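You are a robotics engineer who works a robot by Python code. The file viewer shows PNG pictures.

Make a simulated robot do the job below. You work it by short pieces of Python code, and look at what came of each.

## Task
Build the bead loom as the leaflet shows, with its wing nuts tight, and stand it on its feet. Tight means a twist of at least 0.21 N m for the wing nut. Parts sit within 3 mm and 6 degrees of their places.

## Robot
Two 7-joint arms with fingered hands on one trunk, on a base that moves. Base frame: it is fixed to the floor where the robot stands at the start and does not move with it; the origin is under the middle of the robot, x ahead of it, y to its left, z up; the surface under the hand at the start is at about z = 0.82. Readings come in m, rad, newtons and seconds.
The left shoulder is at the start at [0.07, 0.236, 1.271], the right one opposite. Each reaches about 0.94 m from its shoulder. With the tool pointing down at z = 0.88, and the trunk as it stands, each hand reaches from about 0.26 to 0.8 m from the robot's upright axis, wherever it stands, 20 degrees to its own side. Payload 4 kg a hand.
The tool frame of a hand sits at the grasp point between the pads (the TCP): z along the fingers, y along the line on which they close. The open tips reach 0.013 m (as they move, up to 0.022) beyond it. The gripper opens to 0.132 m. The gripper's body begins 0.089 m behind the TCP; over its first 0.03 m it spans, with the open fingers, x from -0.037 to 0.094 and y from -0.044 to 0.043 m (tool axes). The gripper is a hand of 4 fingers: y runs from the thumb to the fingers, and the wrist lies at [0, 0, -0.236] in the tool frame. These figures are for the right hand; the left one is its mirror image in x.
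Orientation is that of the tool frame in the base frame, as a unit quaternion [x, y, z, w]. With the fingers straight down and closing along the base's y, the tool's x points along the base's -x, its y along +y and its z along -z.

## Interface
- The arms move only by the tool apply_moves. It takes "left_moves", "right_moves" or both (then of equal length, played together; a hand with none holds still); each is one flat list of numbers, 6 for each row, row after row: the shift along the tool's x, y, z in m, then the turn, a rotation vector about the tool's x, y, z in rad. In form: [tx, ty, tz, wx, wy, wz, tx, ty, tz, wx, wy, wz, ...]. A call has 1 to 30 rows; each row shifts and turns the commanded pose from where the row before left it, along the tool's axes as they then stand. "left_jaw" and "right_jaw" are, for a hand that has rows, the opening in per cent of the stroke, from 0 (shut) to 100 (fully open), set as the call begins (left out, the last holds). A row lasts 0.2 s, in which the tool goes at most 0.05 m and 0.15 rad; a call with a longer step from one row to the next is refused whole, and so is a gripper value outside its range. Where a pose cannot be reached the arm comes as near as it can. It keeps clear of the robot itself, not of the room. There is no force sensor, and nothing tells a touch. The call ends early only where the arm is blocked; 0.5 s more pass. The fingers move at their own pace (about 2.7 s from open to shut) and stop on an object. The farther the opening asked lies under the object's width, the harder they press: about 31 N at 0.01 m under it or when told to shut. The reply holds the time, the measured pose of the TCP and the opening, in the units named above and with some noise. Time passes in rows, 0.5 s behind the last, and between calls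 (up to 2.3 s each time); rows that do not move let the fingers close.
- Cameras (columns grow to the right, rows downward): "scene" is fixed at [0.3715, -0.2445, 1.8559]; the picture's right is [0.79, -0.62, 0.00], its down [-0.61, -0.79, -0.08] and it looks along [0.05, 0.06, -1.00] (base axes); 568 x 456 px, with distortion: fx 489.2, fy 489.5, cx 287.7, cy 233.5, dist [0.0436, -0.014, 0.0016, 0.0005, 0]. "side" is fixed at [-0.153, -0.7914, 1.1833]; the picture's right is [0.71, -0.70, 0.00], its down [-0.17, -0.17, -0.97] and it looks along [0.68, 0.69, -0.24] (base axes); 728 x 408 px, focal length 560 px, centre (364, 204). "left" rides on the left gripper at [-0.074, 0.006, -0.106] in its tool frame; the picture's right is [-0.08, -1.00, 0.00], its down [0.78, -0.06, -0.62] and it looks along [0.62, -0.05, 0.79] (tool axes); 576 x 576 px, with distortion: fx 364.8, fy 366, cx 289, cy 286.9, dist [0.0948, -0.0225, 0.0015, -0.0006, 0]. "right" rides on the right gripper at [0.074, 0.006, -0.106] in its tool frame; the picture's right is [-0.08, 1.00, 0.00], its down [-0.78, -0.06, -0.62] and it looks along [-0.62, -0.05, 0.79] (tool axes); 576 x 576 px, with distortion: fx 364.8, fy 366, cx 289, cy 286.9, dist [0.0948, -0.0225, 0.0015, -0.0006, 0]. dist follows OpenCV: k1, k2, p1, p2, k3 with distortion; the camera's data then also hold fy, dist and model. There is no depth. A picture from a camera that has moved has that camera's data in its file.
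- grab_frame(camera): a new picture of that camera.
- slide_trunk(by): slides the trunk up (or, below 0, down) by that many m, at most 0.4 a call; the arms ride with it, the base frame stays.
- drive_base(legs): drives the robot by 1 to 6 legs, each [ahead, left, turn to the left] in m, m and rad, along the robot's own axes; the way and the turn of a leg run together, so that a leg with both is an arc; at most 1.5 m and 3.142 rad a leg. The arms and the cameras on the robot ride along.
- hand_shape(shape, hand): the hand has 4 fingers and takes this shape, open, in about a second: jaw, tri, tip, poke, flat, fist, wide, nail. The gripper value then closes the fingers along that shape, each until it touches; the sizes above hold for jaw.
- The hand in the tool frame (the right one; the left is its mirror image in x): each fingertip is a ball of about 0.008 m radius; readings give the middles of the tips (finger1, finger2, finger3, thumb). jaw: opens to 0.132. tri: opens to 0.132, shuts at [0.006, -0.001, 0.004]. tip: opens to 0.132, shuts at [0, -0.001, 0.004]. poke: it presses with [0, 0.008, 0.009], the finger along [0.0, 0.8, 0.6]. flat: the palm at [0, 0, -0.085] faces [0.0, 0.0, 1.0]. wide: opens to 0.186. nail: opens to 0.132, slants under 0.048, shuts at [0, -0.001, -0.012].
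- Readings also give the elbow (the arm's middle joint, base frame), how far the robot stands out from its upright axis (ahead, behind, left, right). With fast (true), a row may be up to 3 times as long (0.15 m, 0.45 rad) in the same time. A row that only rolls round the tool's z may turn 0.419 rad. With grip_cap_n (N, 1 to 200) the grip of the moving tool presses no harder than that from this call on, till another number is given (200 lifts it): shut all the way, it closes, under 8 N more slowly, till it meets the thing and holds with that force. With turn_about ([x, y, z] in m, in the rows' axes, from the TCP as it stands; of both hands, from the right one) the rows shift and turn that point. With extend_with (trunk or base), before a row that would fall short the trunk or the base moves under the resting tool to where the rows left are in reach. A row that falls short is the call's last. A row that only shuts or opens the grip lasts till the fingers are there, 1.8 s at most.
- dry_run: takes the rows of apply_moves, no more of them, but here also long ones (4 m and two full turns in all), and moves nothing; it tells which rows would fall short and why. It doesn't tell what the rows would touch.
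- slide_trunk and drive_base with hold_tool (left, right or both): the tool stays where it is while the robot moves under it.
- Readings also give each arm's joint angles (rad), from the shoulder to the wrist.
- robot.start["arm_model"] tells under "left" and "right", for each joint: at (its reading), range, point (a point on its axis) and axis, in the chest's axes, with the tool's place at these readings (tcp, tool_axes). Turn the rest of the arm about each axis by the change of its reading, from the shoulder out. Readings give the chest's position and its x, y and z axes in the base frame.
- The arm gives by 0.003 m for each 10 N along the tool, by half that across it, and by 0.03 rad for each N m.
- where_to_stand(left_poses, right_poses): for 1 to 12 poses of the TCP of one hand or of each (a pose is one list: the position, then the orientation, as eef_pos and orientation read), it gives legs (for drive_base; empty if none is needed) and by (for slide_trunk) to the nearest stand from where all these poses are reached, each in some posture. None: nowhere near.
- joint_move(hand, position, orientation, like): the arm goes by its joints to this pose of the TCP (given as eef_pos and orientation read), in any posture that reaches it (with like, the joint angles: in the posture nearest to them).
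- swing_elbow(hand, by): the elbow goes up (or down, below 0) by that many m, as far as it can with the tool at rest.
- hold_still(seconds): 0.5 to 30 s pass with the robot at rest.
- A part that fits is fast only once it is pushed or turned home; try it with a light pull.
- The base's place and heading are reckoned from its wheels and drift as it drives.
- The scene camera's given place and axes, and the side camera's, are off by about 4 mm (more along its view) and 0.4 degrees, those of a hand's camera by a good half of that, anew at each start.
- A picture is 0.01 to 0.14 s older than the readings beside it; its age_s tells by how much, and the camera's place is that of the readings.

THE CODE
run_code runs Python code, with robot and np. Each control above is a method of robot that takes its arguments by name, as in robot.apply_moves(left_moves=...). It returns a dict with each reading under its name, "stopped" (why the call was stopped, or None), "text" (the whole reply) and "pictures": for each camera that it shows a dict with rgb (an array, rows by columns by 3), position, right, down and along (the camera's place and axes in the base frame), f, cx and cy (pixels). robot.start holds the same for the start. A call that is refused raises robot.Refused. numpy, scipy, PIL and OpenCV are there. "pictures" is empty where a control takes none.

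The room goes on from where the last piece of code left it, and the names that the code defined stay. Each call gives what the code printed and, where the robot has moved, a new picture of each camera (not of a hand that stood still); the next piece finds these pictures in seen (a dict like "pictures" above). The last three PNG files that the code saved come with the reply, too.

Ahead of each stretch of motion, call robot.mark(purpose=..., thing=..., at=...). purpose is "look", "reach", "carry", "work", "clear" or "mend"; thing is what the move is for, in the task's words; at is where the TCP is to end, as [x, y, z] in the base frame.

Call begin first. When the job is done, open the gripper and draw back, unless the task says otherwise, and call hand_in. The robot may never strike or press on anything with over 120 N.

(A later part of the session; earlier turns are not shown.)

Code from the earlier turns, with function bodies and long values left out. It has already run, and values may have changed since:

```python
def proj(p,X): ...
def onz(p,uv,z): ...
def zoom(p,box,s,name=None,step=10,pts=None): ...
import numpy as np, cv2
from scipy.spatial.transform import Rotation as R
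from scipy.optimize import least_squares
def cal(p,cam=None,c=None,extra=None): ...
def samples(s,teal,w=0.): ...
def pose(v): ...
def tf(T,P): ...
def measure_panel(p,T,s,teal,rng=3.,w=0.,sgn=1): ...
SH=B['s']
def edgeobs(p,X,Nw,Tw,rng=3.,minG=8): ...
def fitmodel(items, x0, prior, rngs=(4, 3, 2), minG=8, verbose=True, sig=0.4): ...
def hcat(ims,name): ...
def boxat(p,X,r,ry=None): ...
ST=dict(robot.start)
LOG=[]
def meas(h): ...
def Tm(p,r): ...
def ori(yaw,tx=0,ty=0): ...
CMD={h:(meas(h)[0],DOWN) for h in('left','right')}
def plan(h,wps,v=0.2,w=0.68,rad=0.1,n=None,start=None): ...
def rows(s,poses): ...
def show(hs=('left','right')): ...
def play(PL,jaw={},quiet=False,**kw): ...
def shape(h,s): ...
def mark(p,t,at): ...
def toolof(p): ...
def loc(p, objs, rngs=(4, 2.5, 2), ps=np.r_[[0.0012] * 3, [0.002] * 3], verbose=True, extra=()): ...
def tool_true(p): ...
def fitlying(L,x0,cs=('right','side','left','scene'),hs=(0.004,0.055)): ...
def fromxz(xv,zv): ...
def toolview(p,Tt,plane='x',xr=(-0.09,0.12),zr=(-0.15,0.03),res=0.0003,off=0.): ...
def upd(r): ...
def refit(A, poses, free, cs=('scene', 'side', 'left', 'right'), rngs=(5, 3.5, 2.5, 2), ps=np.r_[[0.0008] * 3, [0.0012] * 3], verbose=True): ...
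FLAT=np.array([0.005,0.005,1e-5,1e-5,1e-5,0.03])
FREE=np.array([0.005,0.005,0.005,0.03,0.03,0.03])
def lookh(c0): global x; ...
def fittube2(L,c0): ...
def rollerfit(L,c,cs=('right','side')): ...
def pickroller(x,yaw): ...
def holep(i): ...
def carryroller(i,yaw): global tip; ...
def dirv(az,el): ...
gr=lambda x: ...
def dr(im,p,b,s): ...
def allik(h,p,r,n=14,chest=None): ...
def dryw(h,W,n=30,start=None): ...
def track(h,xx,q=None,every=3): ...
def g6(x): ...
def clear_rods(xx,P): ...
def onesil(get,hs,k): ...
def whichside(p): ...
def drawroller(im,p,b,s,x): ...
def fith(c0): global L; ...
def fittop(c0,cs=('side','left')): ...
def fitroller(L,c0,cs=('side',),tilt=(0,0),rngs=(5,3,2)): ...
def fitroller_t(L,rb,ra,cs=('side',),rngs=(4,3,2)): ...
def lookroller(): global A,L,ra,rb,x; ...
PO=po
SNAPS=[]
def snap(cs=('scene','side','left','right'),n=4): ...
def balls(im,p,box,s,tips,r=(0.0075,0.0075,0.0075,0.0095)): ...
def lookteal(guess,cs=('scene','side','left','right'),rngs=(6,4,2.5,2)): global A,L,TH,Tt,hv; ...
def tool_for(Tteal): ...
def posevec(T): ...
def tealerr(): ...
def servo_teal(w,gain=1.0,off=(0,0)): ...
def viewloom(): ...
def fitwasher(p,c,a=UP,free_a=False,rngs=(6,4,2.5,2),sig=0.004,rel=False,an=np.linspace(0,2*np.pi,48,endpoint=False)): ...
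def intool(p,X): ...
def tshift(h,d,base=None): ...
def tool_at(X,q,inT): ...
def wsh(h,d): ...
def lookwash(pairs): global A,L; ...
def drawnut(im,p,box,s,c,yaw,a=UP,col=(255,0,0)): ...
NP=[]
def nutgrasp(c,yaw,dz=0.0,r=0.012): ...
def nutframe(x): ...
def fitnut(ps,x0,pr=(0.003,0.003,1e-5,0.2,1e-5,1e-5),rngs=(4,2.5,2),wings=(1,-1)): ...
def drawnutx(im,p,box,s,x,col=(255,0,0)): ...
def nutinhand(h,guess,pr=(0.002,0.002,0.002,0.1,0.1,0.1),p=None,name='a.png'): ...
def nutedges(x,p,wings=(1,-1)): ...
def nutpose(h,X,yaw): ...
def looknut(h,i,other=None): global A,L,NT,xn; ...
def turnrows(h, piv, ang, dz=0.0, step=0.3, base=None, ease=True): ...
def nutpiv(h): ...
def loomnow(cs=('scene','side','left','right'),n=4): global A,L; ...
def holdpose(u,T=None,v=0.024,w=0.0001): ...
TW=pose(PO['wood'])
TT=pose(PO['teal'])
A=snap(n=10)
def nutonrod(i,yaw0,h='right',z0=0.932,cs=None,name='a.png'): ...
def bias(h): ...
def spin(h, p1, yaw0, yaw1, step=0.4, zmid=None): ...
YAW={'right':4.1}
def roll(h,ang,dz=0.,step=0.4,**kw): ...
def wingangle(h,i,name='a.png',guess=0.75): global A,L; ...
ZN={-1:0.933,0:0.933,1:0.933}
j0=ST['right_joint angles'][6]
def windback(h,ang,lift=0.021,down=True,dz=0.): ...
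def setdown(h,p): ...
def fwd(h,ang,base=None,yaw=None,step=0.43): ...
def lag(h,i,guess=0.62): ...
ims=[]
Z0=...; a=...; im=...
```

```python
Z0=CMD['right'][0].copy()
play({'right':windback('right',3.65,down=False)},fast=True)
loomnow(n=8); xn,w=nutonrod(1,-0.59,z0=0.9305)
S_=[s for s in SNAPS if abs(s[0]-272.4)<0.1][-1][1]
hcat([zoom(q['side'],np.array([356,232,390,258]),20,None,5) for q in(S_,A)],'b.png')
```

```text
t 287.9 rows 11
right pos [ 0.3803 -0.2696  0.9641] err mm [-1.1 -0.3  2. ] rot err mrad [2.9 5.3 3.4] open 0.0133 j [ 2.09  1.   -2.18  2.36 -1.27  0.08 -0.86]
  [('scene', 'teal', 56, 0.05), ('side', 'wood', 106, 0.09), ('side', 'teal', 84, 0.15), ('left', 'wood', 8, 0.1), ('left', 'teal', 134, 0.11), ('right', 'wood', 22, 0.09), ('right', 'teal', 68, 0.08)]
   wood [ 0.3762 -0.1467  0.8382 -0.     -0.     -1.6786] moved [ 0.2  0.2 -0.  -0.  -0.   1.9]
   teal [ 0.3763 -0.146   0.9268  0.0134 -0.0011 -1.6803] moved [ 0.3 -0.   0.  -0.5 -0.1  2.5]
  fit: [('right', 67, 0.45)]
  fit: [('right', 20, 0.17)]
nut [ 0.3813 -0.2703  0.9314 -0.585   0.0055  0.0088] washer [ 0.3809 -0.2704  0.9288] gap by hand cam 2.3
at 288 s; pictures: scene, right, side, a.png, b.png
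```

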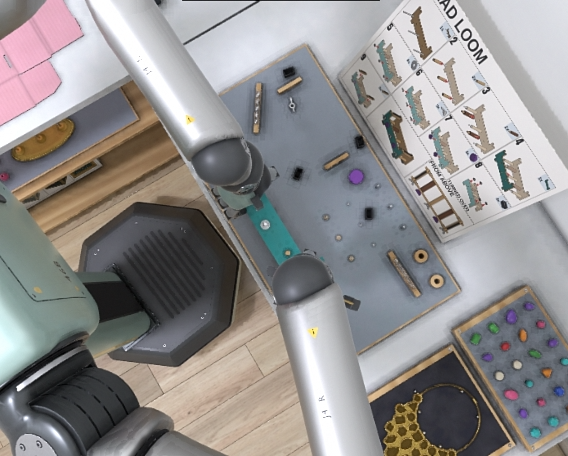

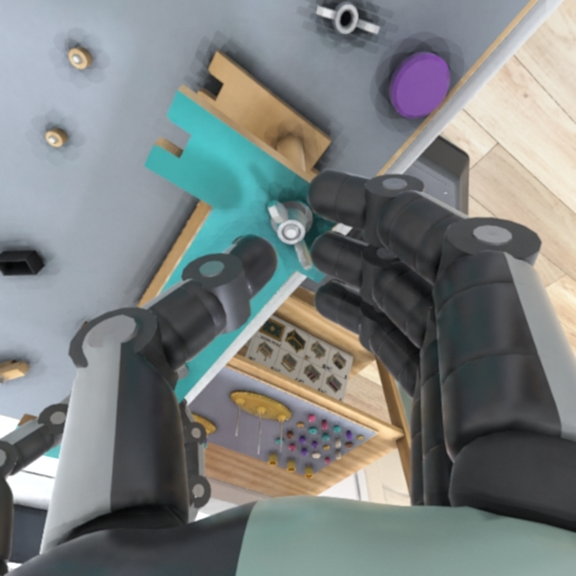

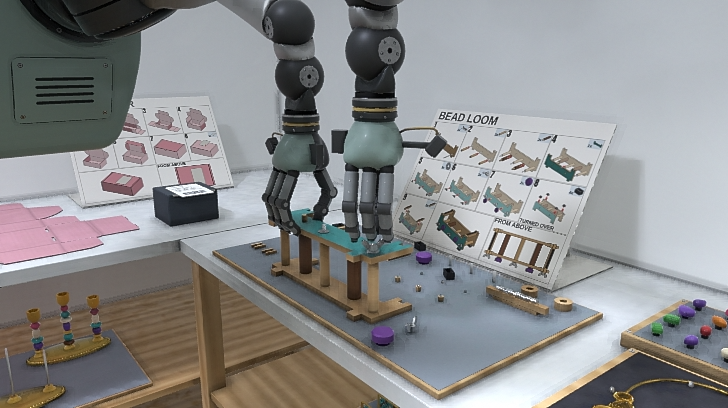

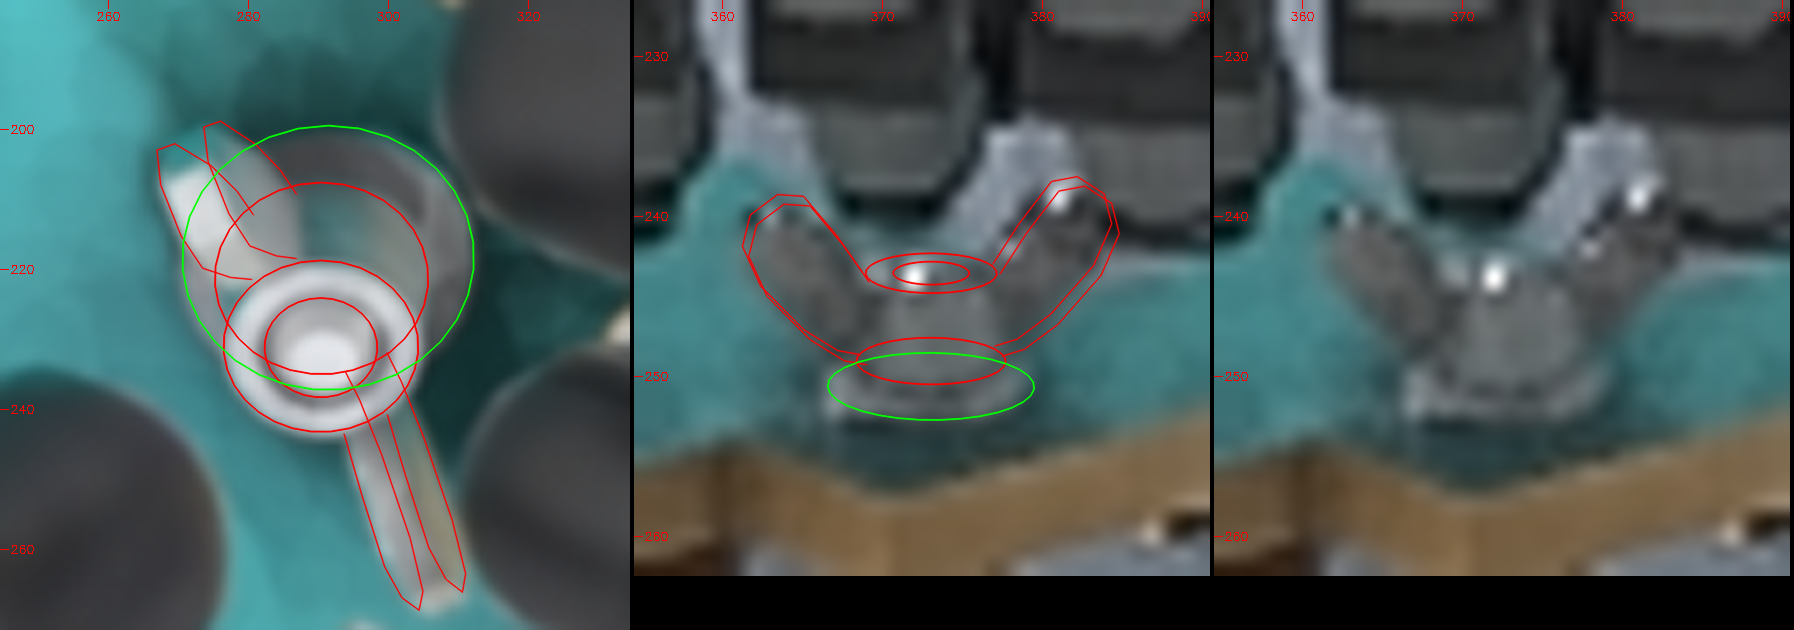

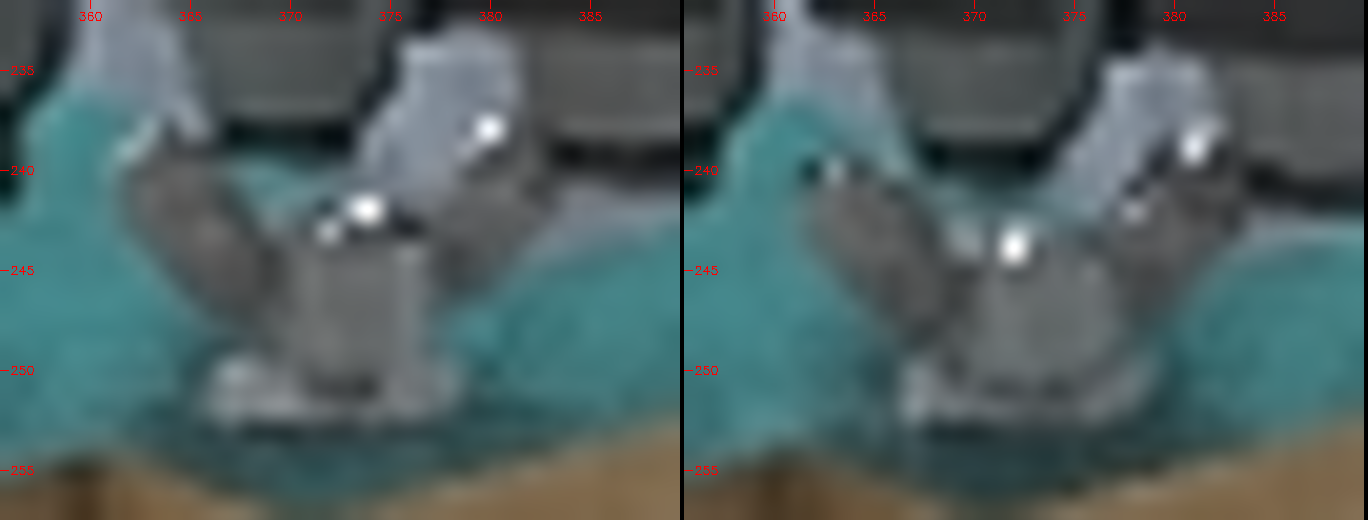

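```python
mark('work','wing nut',Z0); ims=[]
Z0=Z0+[0,-0.0003,-0.0005]
play({'right':setdown('right',Z0)+fwd('right',3.65,Z0)},fast=True,quiet=True); a,im=lag('right',1); ims.append(im)
for k in range(3):
    if a<0.58: break
    x_=windback('right',3.65,dz=-0.0004); Z0=x_[-1][0]
    for j,ang in enumerate((1.55,1.05,1.05) if k else (2.1,1.55)):
        play({'right':(x_ if j==0 else [])+fwd('right',ang,Z0)},fast=True,quiet=True); a,im=lag('right',1); ims.append(im)
        if a<0.58: break
hcat(ims[-3:],'a.png'); zoom(snap(('side',),8)['side'],np.array([350,225,395,262]),16,'b.png',10); show(); print(YAW)
```

```text
t 290.7 lag angle 0.62 n 45 in tool [0.0001 0.0004 0.0137] yaw err -2.9 other -0.1 j7 2.777 [-0.0003  0.0142  0.0052 -0.0001 -0.0162  0.0028]
  t 294.9 lag angle 0.66 n 49 in tool [-0.0008  0.0009  0.0137] yaw err -2.0 other -0.1 j7 1.223 [ 0.      0.015   0.0062 -0.0004 -0.0157  0.0047]
  t 296.4 lag angle 0.67 n 43 in tool [-0.0008  0.0003  0.0139] yaw err 4.2 other -0.1 j7 2.772 [-0.0004  0.0135  0.0055  0.0003 -0.0155  0.0049]
  t 300.5 lag angle 0.84 n 31 in tool [0.0008 0.0008 0.0141] yaw err -1.4 other -4.5 j7 0.674 [ 0.0002  0.0137  0.0061  0.0003 -0.016   0.0021]
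  t 303.2 lag angle 0.72 n 28 in tool [0.0007 0.0005 0.0139] yaw err 2.2 other -3.0 j7 1.721 [ 0.0002  0.0137  0.0061  0.0003 -0.016   0.0021]
  t 305.6 lag angle 0.69 n 40 in tool [0.    0.    0.014] yaw err -2.9 other -3.0 j7 2.772 [ 0.0002  0.0137  0.0061  0.0003 -0.016   0.0021]
  t 310.5 lag angle 0.64 n 29 in tool [0.0003 0.0006 0.014 ] yaw err 4.9 other -4.5 j7 0.667 [ 0.0002  0.0137  0.0061  0.0003 -0.016   0.0021]
  t 312.9 lag angle 0.61 n 46 in tool [0.0001 0.001  0.014 ] yaw err 6.6 other -4.5 j7 1.714 [ 0.0002  0.0137  0.0061  0.0003 -0.016   0.0021]
  t 314.8 lag angle 0.68 n 30 in tool [0.001  0.001  0.0143] yaw err 21.1 other -24.2 j7 2.745 [-0.0007  0.0138  0.004  -0.0004 -0.0173  0.0041]
left pos [ 0.4067 -0.0781  0.9284] err mm [-3.1  3.2  1.9] rot err mrad [  5.7  11.1 -24.2] open 0.037 j [ 1.83 -0.05 -1.93  1.78 -1.15  0.18  0.11]
right pos [ 0.3798 -0.27    0.9431] err mm [-1.6 -0.4  0.7] rot err mrad [ 7.1 -1.2 21.1] open 0.0131 j [ 1.95  1.03 -2.08  2.35 -1.3   0.01  2.74]
{'right': -1.5000000000000016}
at 317 s; pictures: scene, right, side, a.png, b.png
```

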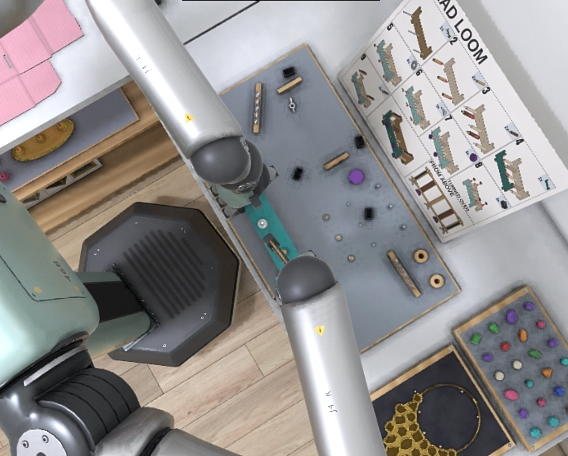

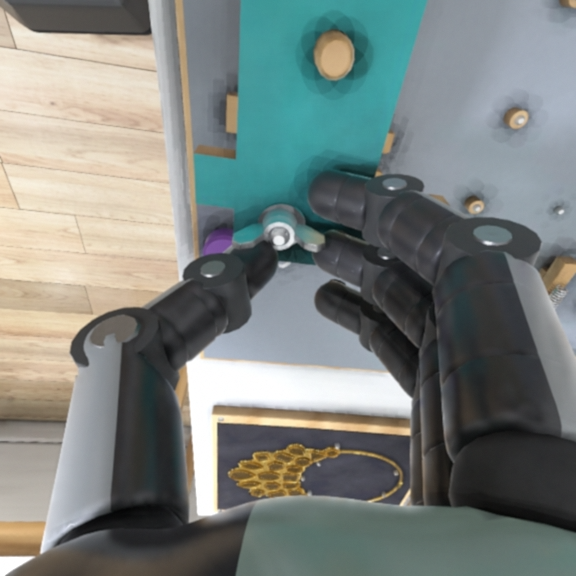

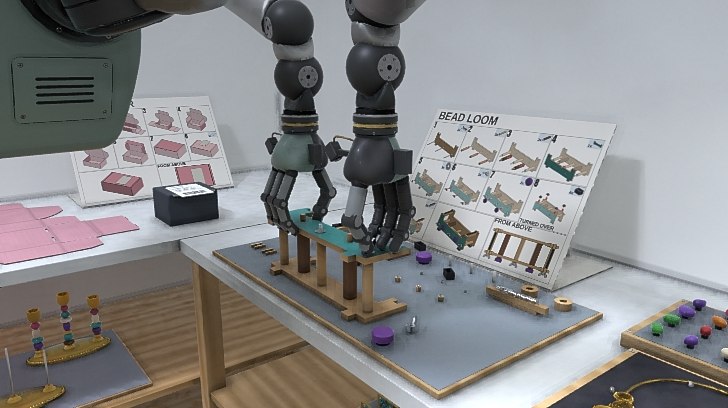

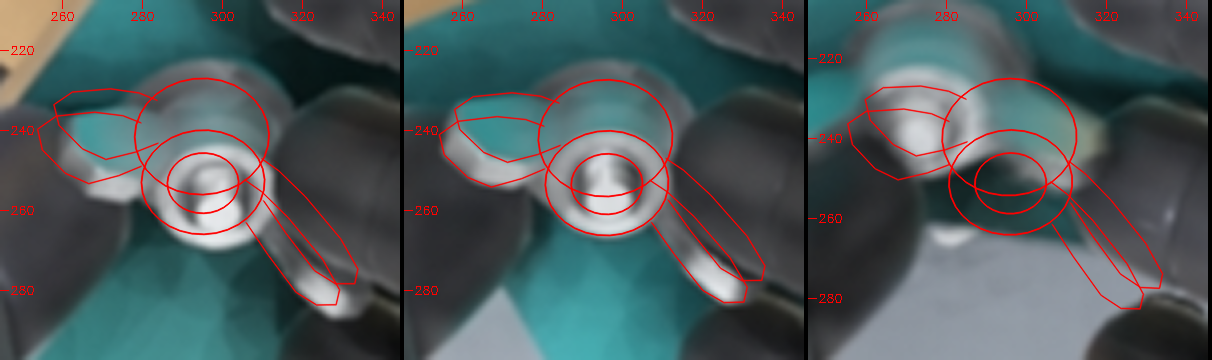

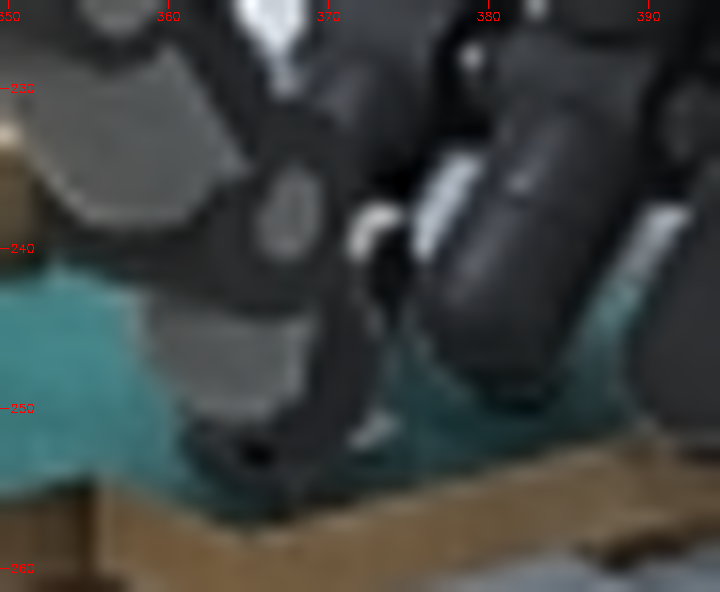

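```python
A=snap(n=8); PO0={k:v.copy() for k,v in PO.items()}
g={k:v+[-0.002,0.004,0,0,0,-0.04] for k,v in PO.items()}
L,po=refit(A,{'wood':(g['wood'],False),'teal':(g['teal'],True)},{'wood':FREE,'teal':FREE},rngs=(8,5,3,2))
p=L['right']; T=tool_true(p); c=onz(p,np.array([279.5,237.]),0.937); beta=np.arctan2(T[1,1],T[0,1])
x=fitmodel([(p,lambda x,p:nutedges(x,p))],np.r_[c[:2],0.929,beta,0,0],(0.002,0.002,0.0003,0.3,0.01,0.01),(5,3,2)); print(x,beta-x[3],tf(np.linalg.inv(T),x[:3]))
c_,d,n,a=nutframe(x); tips=tf(T,np.array(ST['right_fingertips'])); print('tips in nut frame',((tips-c_)@np.c_[d,n,a]*1000).round(1))
box=np.array([215,185,375,305]); im=zoom(p,box,5,None,20); im2=drawnutx(im.copy(),p,box,5,x); balls(im2,p,box,5,tips); hcat([im2,im],'a.png')
for l in LOG[-6:]: print(l['t'],l['right_joint angles'],l['left_joint angles'])
```

```text
[('scene', 'teal', 51, 0.04), ('side', 'wood', 101, 0.08), ('side', 'teal', 63, 0.13), ('left', 'wood', 7, 0.2), ('left', 'teal', 135, 0.1), ('right', 'wood', 8, 0.06), ('right', 'teal', 36, 0.19)]
   wood [ 0.3735 -0.141   0.8382 -0.001  -0.0009 -1.7108] moved [-0.7  1.7  0.  -1.  -0.9  7.8]
   teal [ 0.3744 -0.141   0.9268  0.0034  0.0034 -1.7112] moved [ 0.1  1.   0.  -9.9  4.5  9.1]
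  fit: [('right', 65, 0.71)]
[ 0.3746 -0.2645  0.929  -0.0425 -0.0021  0.0067] 0.11082821032291015 [ 0.0084 -0.0048  0.0141]
tips in nut frame [[ 16.   16.1   9.4]
 [ 19.5  -7.   10. ]
 [ 21.9 -29.1   8.9]
 [-11.4 -10.1   9.9]]
300.5 [1.969, 1.016, -2.112, 2.342, -1.285, 0.014, 0.674] [1.829, -0.056, -1.93, 1.778, -1.152, 0.175, 0.134]
303.2 [1.929, 1.026, -2.061, 2.342, -1.314, 0.005, 1.721] [1.827, -0.054, -1.93, 1.778, -1.15, 0.173, 0.134]
305.6 [1.918, 1.033, -2.037, 2.342, -1.328, 0.012, 2.772] [1.831, -0.054, -1.927, 1.78, -1.154, 0.18, 0.133]
310.5 [1.977, 1.014, -2.129, 2.342, -1.271, 0.009, 0.667] [1.824, -0.058, -1.936, 1.775, -1.148, 0.175, 0.127]
312.9 [1.955, 1.021, -2.1, 2.342, -1.288, 0.003, 1.714] [1.824, -0.058, -1.934, 1.772, -1.148, 0.176, 0.127]
314.8 [1.951, 1.033, -2.079, 2.346, -1.302, 0.012, 2.745] [1.831, -0.054, -1.932, 1.778, -1.152, 0.183, 0.11]
at 321 s; pictures: a.png
```

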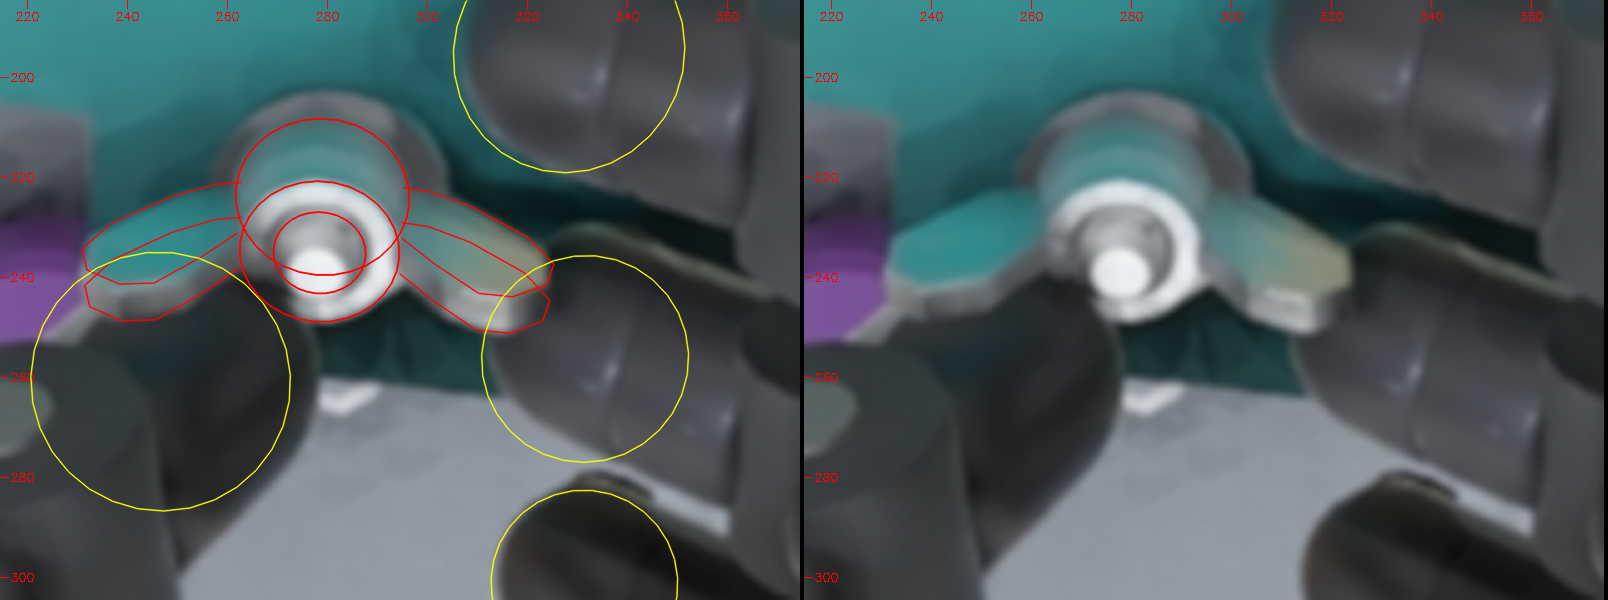

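```python
r=robot.hold_still(seconds=0.5); upd(r); show(); print(ST['right_joint angles'],ST['left_joint angles']); print(np.array(ST['right_fingertips']),np.array(ST['left_fingertips']))
print(robot.start.keys()); print(robot.start['arm_model']['right'])
```

```text
left pos [ 0.4065 -0.0763  0.9297] err mm [-3.3  5.   3.2] rot err mrad [ -0.1   8.7 -15.8] open 0.0369 j [ 1.83 -0.05 -1.93  1.78 -1.15  0.18  0.12]
right pos [ 0.3799 -0.2719  0.9434] err mm [-1.5 -2.3  1. ] rot err mrad [ 0.   0.  -1.5] open 0.0126 j [ 1.95  1.03 -2.08  2.34 -1.31  0.01  2.77]
[1.948, 1.028, -2.082, 2.344, -1.307, 0.007, 2.77] [1.831, -0.051, -1.932, 1.785, -1.15, 0.176, 0.12]
[[ 0.0231  0.0135  0.0048]
 [ 0.0006  0.0147  0.0057]
 [-0.0229  0.0137  0.0049]
 [ 0.0002 -0.0155  0.0033]] [[-0.0231  0.0263  0.0054]
 [-0.0004  0.0268  0.0055]
 [ 0.0227  0.0271  0.0044]
 [ 0.     -0.0286  0.0035]]
dict_keys(['stopped', 'text', 't', 'left_eef_pos', 'left_orientation', 'left_opening', 'left_shape', 'left_fingertips', 'left_joint angles', 'left_elbow', 'right_eef_pos', 'right_orientation', 'right_opening', 'right_shape', 'right_fingertips', 'right_joint angles', 'right_elbow', 'trunk travel left (down, up)', 'robot x, y, heading', 'stands out', 'chest position', 'chest axes', 'pictures', 'arm_model'])
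{'at': [0.03578, 2.1855, 0.16825, 2.07729, -1.409, 0.62622, 0.60179], 'range': [[-1.15192, 2.96706], [-0.40143, 2.56563], [-2.56563, 2.56563], [0.03491, 2.51327], [-1.46608, 1.46608], [-2.00713, 2.00713], [-3.00197, 3.00197]], 'point': [[0.0661, -0.1601, 0.0008], [0.0661, -0.2333, 0.0009], [0.0637, -0.3184, 0.0611], [0.089, -0.5137, 0.207], [0.3464, -0.4, 0.1899], [0.3728, -0.4381, 0.1265], [0.373, -0.4382, 0.0715]], 'axis': [[0.0, -1.0, 0.0017], [-0.9992, -0.0001, -0.0389], [-0.0225, -0.8159, 0.5777], [-0.1986, 0.57, 0.7973], [0.4558, -0.6665, 0.59], [0.8243, 0.5661, 0.0028], [0.005, -0.0024, -1.0]], 'slides': [False, False, False, False, False, False, False], 'tcp': [0.3739, -0.4386, -0.1098], 'tool_axes': [[-1.0, 0.0, -0.005], [0.0, 1.0, -0.0024], [0.005, -0.0024, -1.0]]}
at 324 s; pictures: scene, side
```

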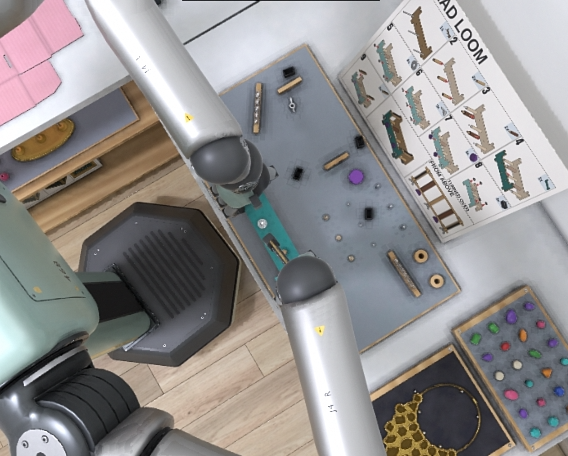

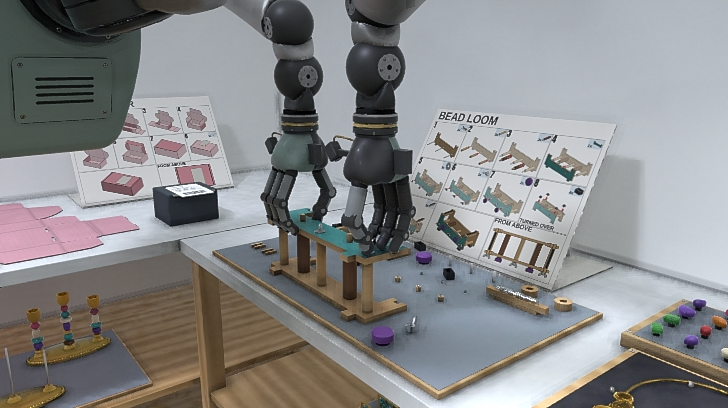

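```python
pr_,qr_=CMD['right']; pl0,ql0=CMD['left']; ud=np.array([0.118,0.993,0])
mark('clear','wing nut',pr_+[0,-0.01,0.035])
PR=[(pr_+np.array(d)*0.001,qr_) for d in([0,-2,0],[0,-4,1],[0,-5,8],[0,-6,18],[0,-8,28],[0,-10,34])]
PLf=[(pl0+ud*d*0.001,ql0) for d in(0,1,2,3,6,12,19,24,25)]
play({'right':PR,'left':PLf},{'right':0.034},grip_cap_n=15)
g={k:v+[0.003,0.025,0,0,0,0] for k,v in PO0.items()}
A=snap(n=6); L,po=refit(A,{'wood':(g['wood'],False),'teal':(g['teal'],True)},{'wood':FLAT,'teal':FREE},rngs=(8,5,3,2)); PO.update(po); TW=pose(PO['wood']); TT=pose(PO['teal'])
xn,w=nutonrod(1,-0.02,z0=0.929)
```

```text
t 326.1 rows 9
right pos [ 0.3802 -0.2801  0.9761] err mm [-1.2 -0.5 -0.3] rot err mrad [ 2.9 -2.7  5.5] open 0.035 j [ 2.08  1.05 -2.11  2.37 -1.33  0.1   2.76]
left pos [ 0.4103 -0.0546  0.9282] err mm [-2.5  1.9  1.7] rot err mrad [ 1.2  7.2 -1.6] open 0.037 j [ 1.83  0.01 -1.94  1.83 -1.15  0.16  0.12]
  [('scene', 'wood', 2, 1.78), ('scene', 'teal', 73, 0.06), ('side', 'wood', 91, 0.16), ('side', 'teal', 102, 0.11), ('left', 'wood', 3, 0.17), ('left', 'teal', 136, 0.11), ('right', 'wood', 3, 0.63), ('right', 'teal', 45, 0.15)]
   wood [ 0.3832 -0.1184  0.8382 -0.     -0.     -1.6794] moved [ 4.   3.2  0.   0.  -0.  -0.7]
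   teal [ 0.3796 -0.121   0.9272  0.0405  0.003  -1.6796] moved [ 0.3 -0.   0.5 27.1  4.1  0.8]
  fit: [('right', 56, 0.81)]
  fit: [('right', 9, 0.21)]
nut [ 0.387  -0.2421  0.9273 -0.0128 -0.0048  0.0048] washer [ 0.3878 -0.2418  0.9288] gap by hand cam -1.2
at 328 s; pictures: scene, right, left, side, a.png
```

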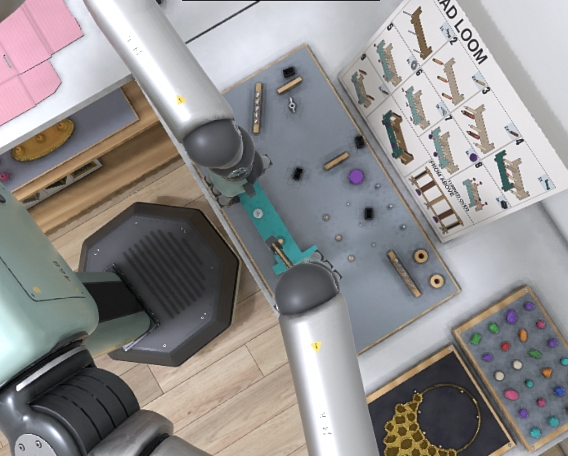

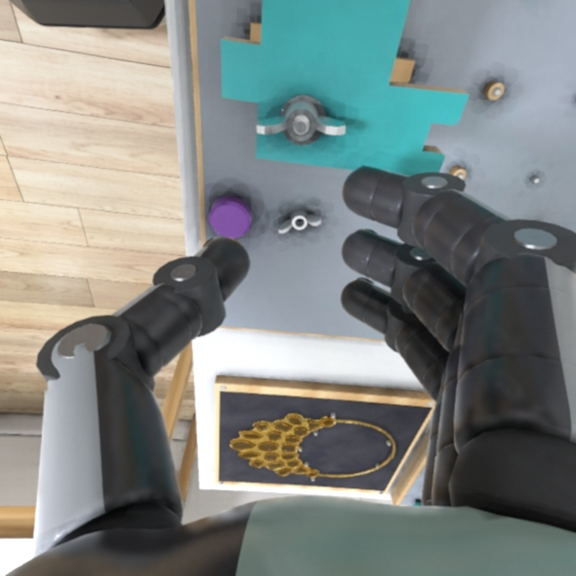

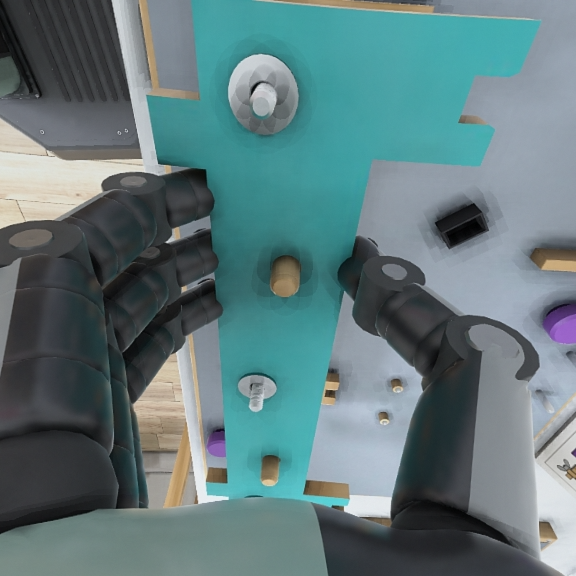

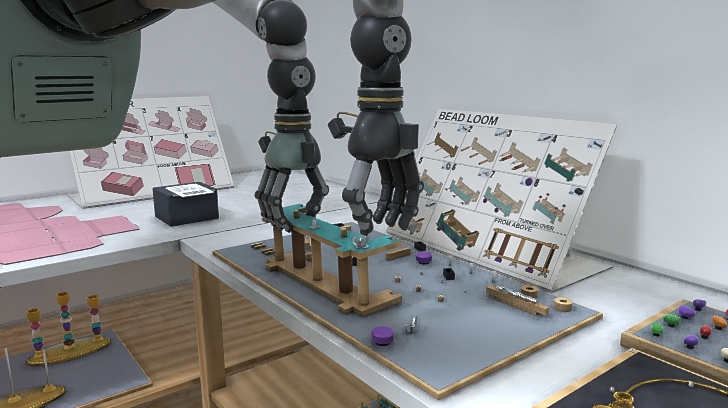

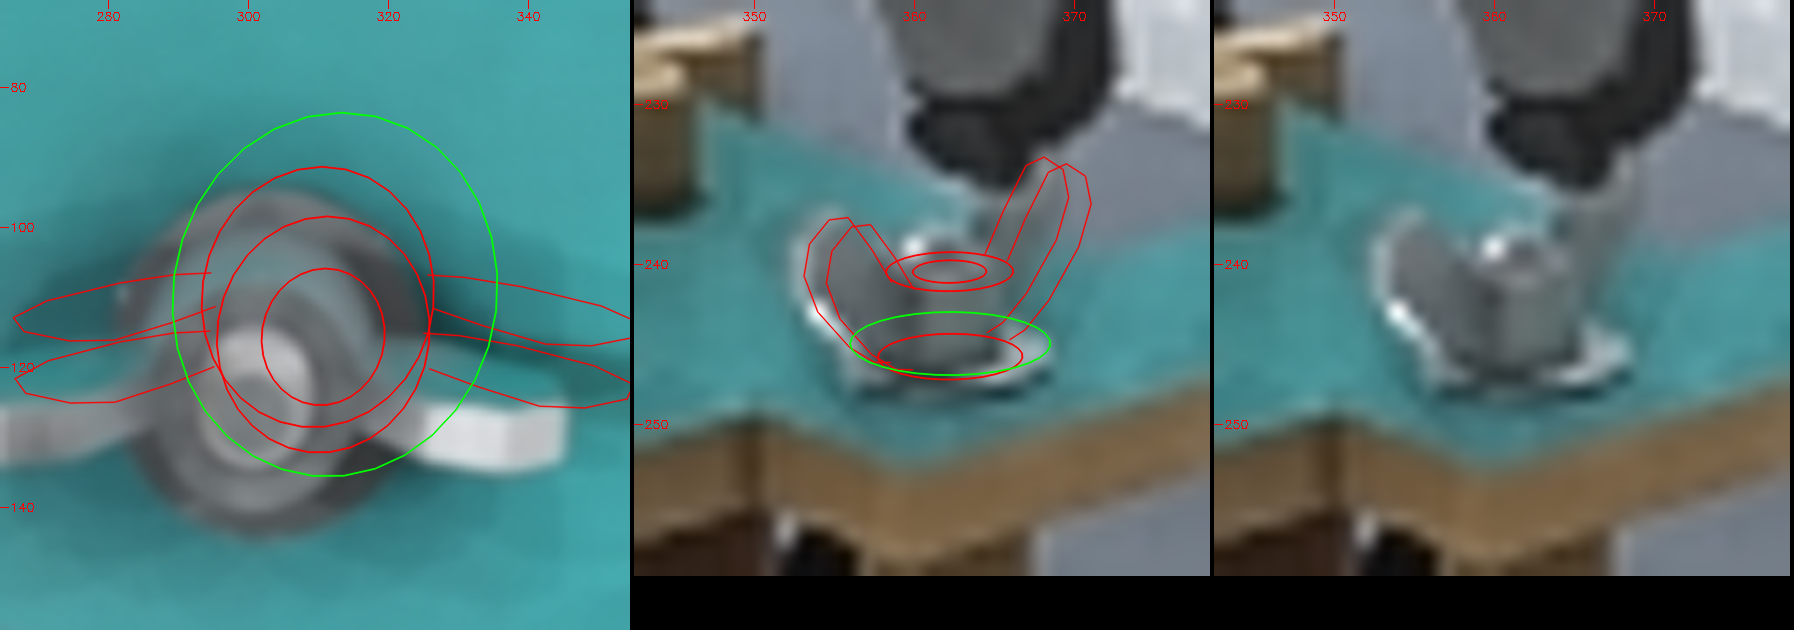

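```python
DT=np.eye(4); DT[2,3]=0.0888
def loomfit(guess=None,sig=None,cs=('scene','side','left','right'),rngs=(6,4,2.5,2),n=4,pics=None,ps=np.r_[[0.0008]*3,[0.0012]*3],verbose=True):
    # one rigid loom: pose = pose of the wood side; TG is a 4x4 guess, sig the freedom in its own axes (shift, turn)
    global A,L,TW,TT
    A=pics or snap(cs,n); T0=TW if guess is None else guess; sig=np.r_[0.005,0.005,0.001,0.01,0.003,0.03] if sig is None else np.array(sig)
    hs=[c for c in cs if c in('left','right')]; x=np.zeros(6*len(hs)+6); ctr=np.eye(4); ctr[:3,3]=[0,0.024,0.04]
    def un(x):
        V={c:(cal(A[c],extra=x[6*hs.index(c):][:6]) if c in hs else A[c]) for c in cs}
        T=T0@ctr@Tm(x[-6:-3],R.from_rotvec(x[-3:]))@np.linalg.inv(ctr); return V,{False:T,True:T@DT}
    pr=np.concatenate([ps]*len(hs)+[sig]); sm={t:samples(SH,t)[0] for t in(False,True)}
    for rng in rngs:
        V,Ts=un(x); ms=[(c,k)+measure_panel(V[c],Ts[k],SH,k,rng) for c in cs for k in(False,True)]
        def res(x,split=False):
            V,Ts=un(x); r=[((proj(V[c],tf(Ts[k],sm[k][i]))-e)*n).sum(1)/0.4 if len(i) else np.zeros(0) for c,k,i,e,n in ms]
            if split: return r
            r=np.concatenate(r); return np.r_[np.sign(r)*np.sqrt(np.log1p(r*r)),x/pr]
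        x=least_squares(res,x,x_scale=0.001).x
    L,Ts=un(x); TW,TT=Ts[False],Ts[True]
    if verbose: print(' ',[(m[0],int(m[1]),len(r),round(float(np.median(np.abs(r)))*0.4,2)) for m,r in zip(ms,res(x,True)) if len(r)]); print('  loom',TW[:3,3].round(4),'u',TW[:3,0].round(3),'v',TW[:3,1].round(3),'w',TW[:3,2].round(3),'moved',(x[-6:]*1000).round(1))
def rodp(i,w=0.102,T=None): return tf(TW if T is None else T,[i*0.122,0.018,w])
mark('clear','teal side',CMD['left'][0]+[0.02,0.02,0.05])
play({'left':[CMD['left']]*3+plan('left',[wsh('left',[0,0,25]),wsh('left',[20,20,52])],v=0.12,rad=0.08)},{'left':0.07})
mark('reach','wing nut',NP[1][0]+[0,0,0.016])
shape('right','tip'); shape('left','tip')
loomfit(pose(np.r_[PO['wood'][:2],0.8382,0,0,PO['wood'][5]]))
def nutgrasp(h,c,yaw,dz=0.0,r=0.012): 
    q=ori(yaw); return (np.array(c)+[0,0,0.0162+dz]-q.apply([r if h=='right' else -r,0.0005,0]),q)
gR=nutgrasp('right',NP[1][0],NP[1][1]+np.pi,0.02); gL=nutgrasp('left',NP[0][0],NP[0][1]-np.pi,0.02)
gR=(gR[0]+[0.001,-0.001,0],gR[1]); gL=(gL[0]+[0.002,-0.0015,-0.001],gL[1])
WR=[(np.array([0.379,-0.305,0.976]),ori(0.3)),(np.array([0.377,-0.33,0.976]),ori(2.1)),(np.r_[gR[0][:2]+[0,-0.008],0.965],gR[1]),(np.r_[gR[0][:2]+[0,-0.004],0.89],gR[1],0.15),(gR[0],gR[1],0.06)]
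WL=[(np.array([0.50,0.0,0.975]),ori(-0.1)),(np.array([0.575,0.03,0.94]),ori(-1.7)),(np.r_[gL[0][:2],0.895],gL[1]),(gL[0],gL[1],0.06)]
xr_=plan('right',WR,w=1.9,rad=0.12); xl=plan('left',WL,w=1.3,rad=0.12,n=len(xr_)); print(len(xr_))
print(robot.dry_run(left_moves=[float(z) for z in rows(CMD['left'],xl).ravel()],right_moves=[float(z) for z in rows(CMD['right'],xr_).ravel()])['text'])
track('left',xl); print('thumb knuckle in loom',tf(np.linalg.inv(TW),gR[0]+gR[1].apply([0,-0.055,-0.038])))
```

```text
t 330.4 rows 7
left pos [ 0.4307 -0.0347  0.9792] err mm [-2.1  1.8  0.7] rot err mrad [1.  4.4 1.2] open 0.0694 j [ 1.92  0.09 -1.89  1.86 -1.2   0.25  0.07]
None 0.1267 [[ 0.0229  0.1    -0.0094]
 [-0.0003  0.0715  0.0051]
 [-0.0235  0.0946 -0.007 ]
 [-0.0001 -0.0709  0.005 ]]
None 0.1316 [[-0.0236  0.0998 -0.0091]
 [ 0.      0.0745  0.0056]
 [ 0.023   0.0968 -0.0074]
 [ 0.0005 -0.0718  0.0056]]
  [('scene', 0, 2, 1.85), ('scene', 1, 95, 0.08), ('side', 0, 102, 0.12), ('side', 1, 104, 0.16), ('left', 0, 22, 0.3), ('left', 1, 187, 0.11), ('right', 0, 3, 0.7), ('right', 1, 46, 0.11)]
  loom [ 0.3815 -0.1211  0.8382] u [-0.091 -0.996 -0.001] v [ 0.996 -0.091 -0.003] w [ 0.002 -0.002  1.   ] moved [ 2.4 -1.4 -0.  -2.6  1.5 17. ]
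19
left hand would fall short: row 14, 15, 16, 17, 18, 19 (row 14: joint 3, 7 at its end (1 is at the shoulder); short by 0.013 m and 0.157 rad; another posture of the arm reaches the last pose; with extend_with the robot looks for a place from which the rows are in reach)
left fingertips at the last pose, as now bent (base frame): [[0.682, -0.024, 0.874], [0.669, 0.007, 0.859], [0.699, 0.019, 0.873], [0.536, 0.068, 0.86]]
right fingertips at the last pose, as now bent (base frame): [[0.42, -0.433, 0.876], [0.391, -0.412, 0.859], [0.376, -0.445, 0.876], [0.354, -0.266, 0.862]]
   [ 0.437 -0.034  0.978] [ 1.92  0.08 -1.91  1.83 -1.18  0.26 -0.04] 0.0 [0.4  0.23 1.38] [ 0.44 -0.03  1.21]
   [ 0.466 -0.018  0.977] [ 1.99  0.09 -2.03  1.78 -1.08  0.32 -0.78] 0.0 [0.39 0.24 1.4 ] [ 0.47 -0.02  1.21]
   [ 0.497 -0.002  0.975] [ 2.06  0.07 -2.17  1.72 -0.95  0.4  -1.54] 0.0 [0.39 0.23 1.42] [ 0.5  -0.    1.21]
   [0.53  0.012 0.961] [ 2.1   0.01 -2.34  1.64 -0.78  0.48 -2.27] 0.0 [0.38 0.22 1.43] [0.53 0.01 1.2 ]
   [0.564 0.025 0.945] [ 2.11 -0.08 -2.53  1.54 -0.57  0.57 -2.96] 0.0 [0.38 0.19 1.43] [0.56 0.03 1.18]
   [0.601 0.036 0.891] [ 2.14 -0.24 -2.57  1.67 -0.51  0.33 -3.  ] 121.6 [0.37 0.14 1.43] [ 0.5  -0.02  1.14]
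   [0.603 0.036 0.864] [ 2.08 -0.25 -2.57  1.65 -0.53  0.27 -3.  ] 129.9 [0.37 0.13 1.41] [ 0.5  -0.02  1.12]
thumb knuckle in loom [ 0.1673 -0.0055  0.0652]
at 332 s; pictures: scene, right, left, side
```

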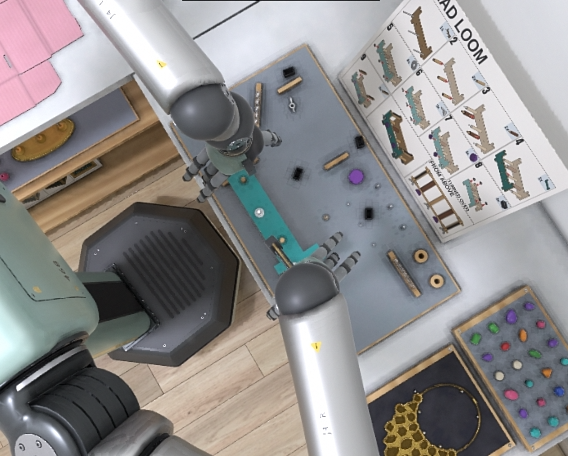

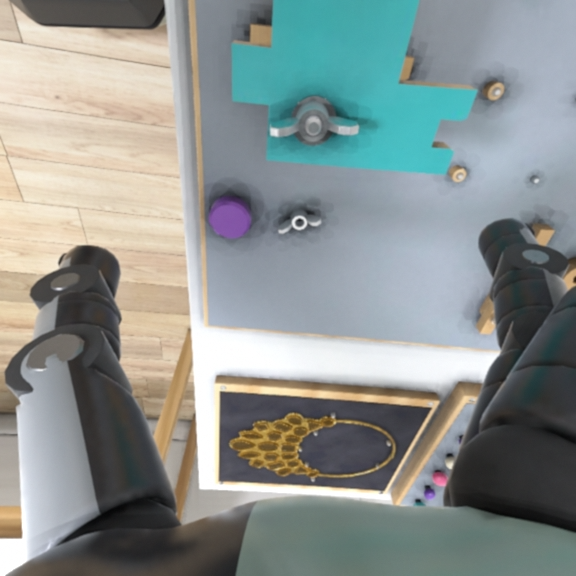

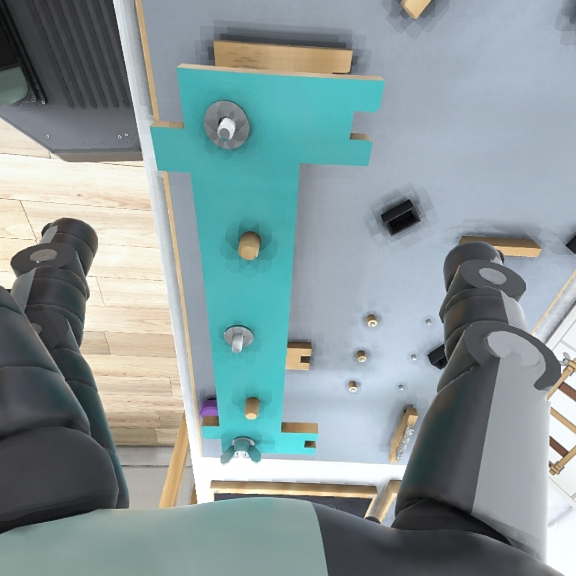

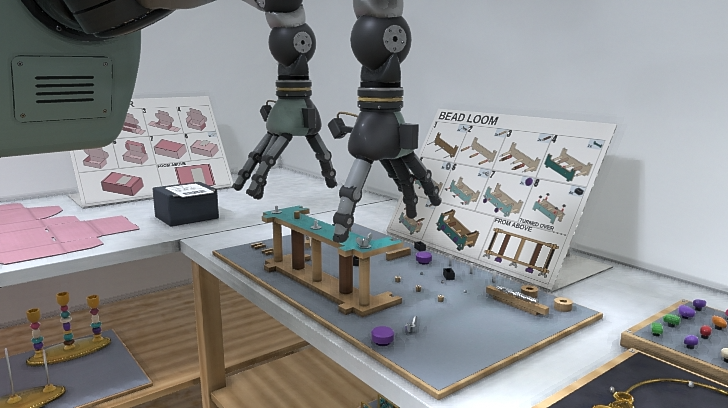

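```python
gL=nutgrasp('left',NP[0][0],NP[0][1]+np.pi,0.02); gL=(gL[0]+[0.002,-0.0015,-0.001],gL[1])
WL=[(np.array([0.51,0.005,0.975]),ori(2.8)),(np.array([0.575,0.03,0.94]),ori(4.0)),(np.r_[gL[0][:2],0.895],gL[1]),(gL[0],gL[1],0.06)]
xl=plan('left',WL,w=1.1,rad=0.12,n=len(xr_))
t_=robot.dry_run(left_moves=[float(z) for z in rows(CMD['left'],xl).ravel()],right_moves=[float(z) for z in rows(CMD['right'],xr_).ravel()])['text']; print(t_)
def nutonmat(h,j,name=None):
    p=A[h]; x=fitnut([p],np.r_[NP[j][0],NP[j][1],0,0],rngs=(7,5,3,2)); xf=fitnut([p],x,(0.003,0.003,0.001,0.2,1e-5,1e-5)); T=toolof(p); c=intool(p,xf[:3]); d=T[:3,:3].T@nutframe(xf)[1]
    print(h,xf.round(4),'in tool',c.round(4),'wing',d.round(3),np.array(ST[h+'_fingertips'])[[1,3]].ravel())
    box=boxat(p,xf[:3]+[0,0,0.015],70,70); return c,d,drawnutx(zoom(p,box,4,None,20),p,box,4,xf)
if 'every row' in t_:
    mark('reach','wing nut',gR[0])
    play({'left':xl,'right':xr_},{'left':0.016,'right':0.016},fast=True,grip_cap_n=10)
    A=snap(); cl,dl,i1=nutonmat('left',0); cr_,dr_,i2=nutonmat('right',1); hcat([i1,i2],'a.png')
```

```text
every row is in reach
left fingertips at the last pose, as now bent (base frame): [[0.682, -0.024, 0.874], [0.669, 0.007, 0.859], [0.699, 0.018, 0.873], [0.536, 0.067, 0.86]]
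right fingertips at the last pose, as now bent (base frame): [[0.42, -0.433, 0.876], [0.391, -0.412, 0.859], [0.376, -0.445, 0.876], [0.354, -0.266, 0.862]]
t 336.4 rows 19
left pos [0.6012 0.0373 0.8653] err mm [-1.7  1.5  1.1] rot err mrad [ 2.2 -3.4  1.6] open 0.0162 j [ 1.61  0.1  -2.    1.17 -1.19  0.19  2.24]
right pos [ 0.3735 -0.3402  0.8649] err mm [-0.7  0.4 -0.3] rot err mrad [5.5 4.7 1.7] open 0.0159 j [ 1.78  1.21 -2.18  2.21 -1.19 -0.18 -2.45]
  fit: [('left', 68, 0.16)]
  fit: [('left', 67, 0.15)]
left [ 0.5967  0.025   0.8292  1.1521 -0.     -0.    ] in tool [-0.0124  0.0011  0.0356] wing [ 1.    -0.007  0.002] [ 0.0007  0.0159  0.0046 -0.0003 -0.0181  0.0036]
  fit: [('right', 68, 0.23)]
  fit: [('right', 68, 0.2)]
right [ 0.3831 -0.3372  0.8294  0.2504 -0.      0.    ] in tool [0.0124 0.     0.0355] wing [ 1.    -0.002 -0.002] [ 0.0001  0.0158  0.0056 -0.0002 -0.0175  0.0041]
at 336 s; pictures: scene, right, left, side, a.png
```

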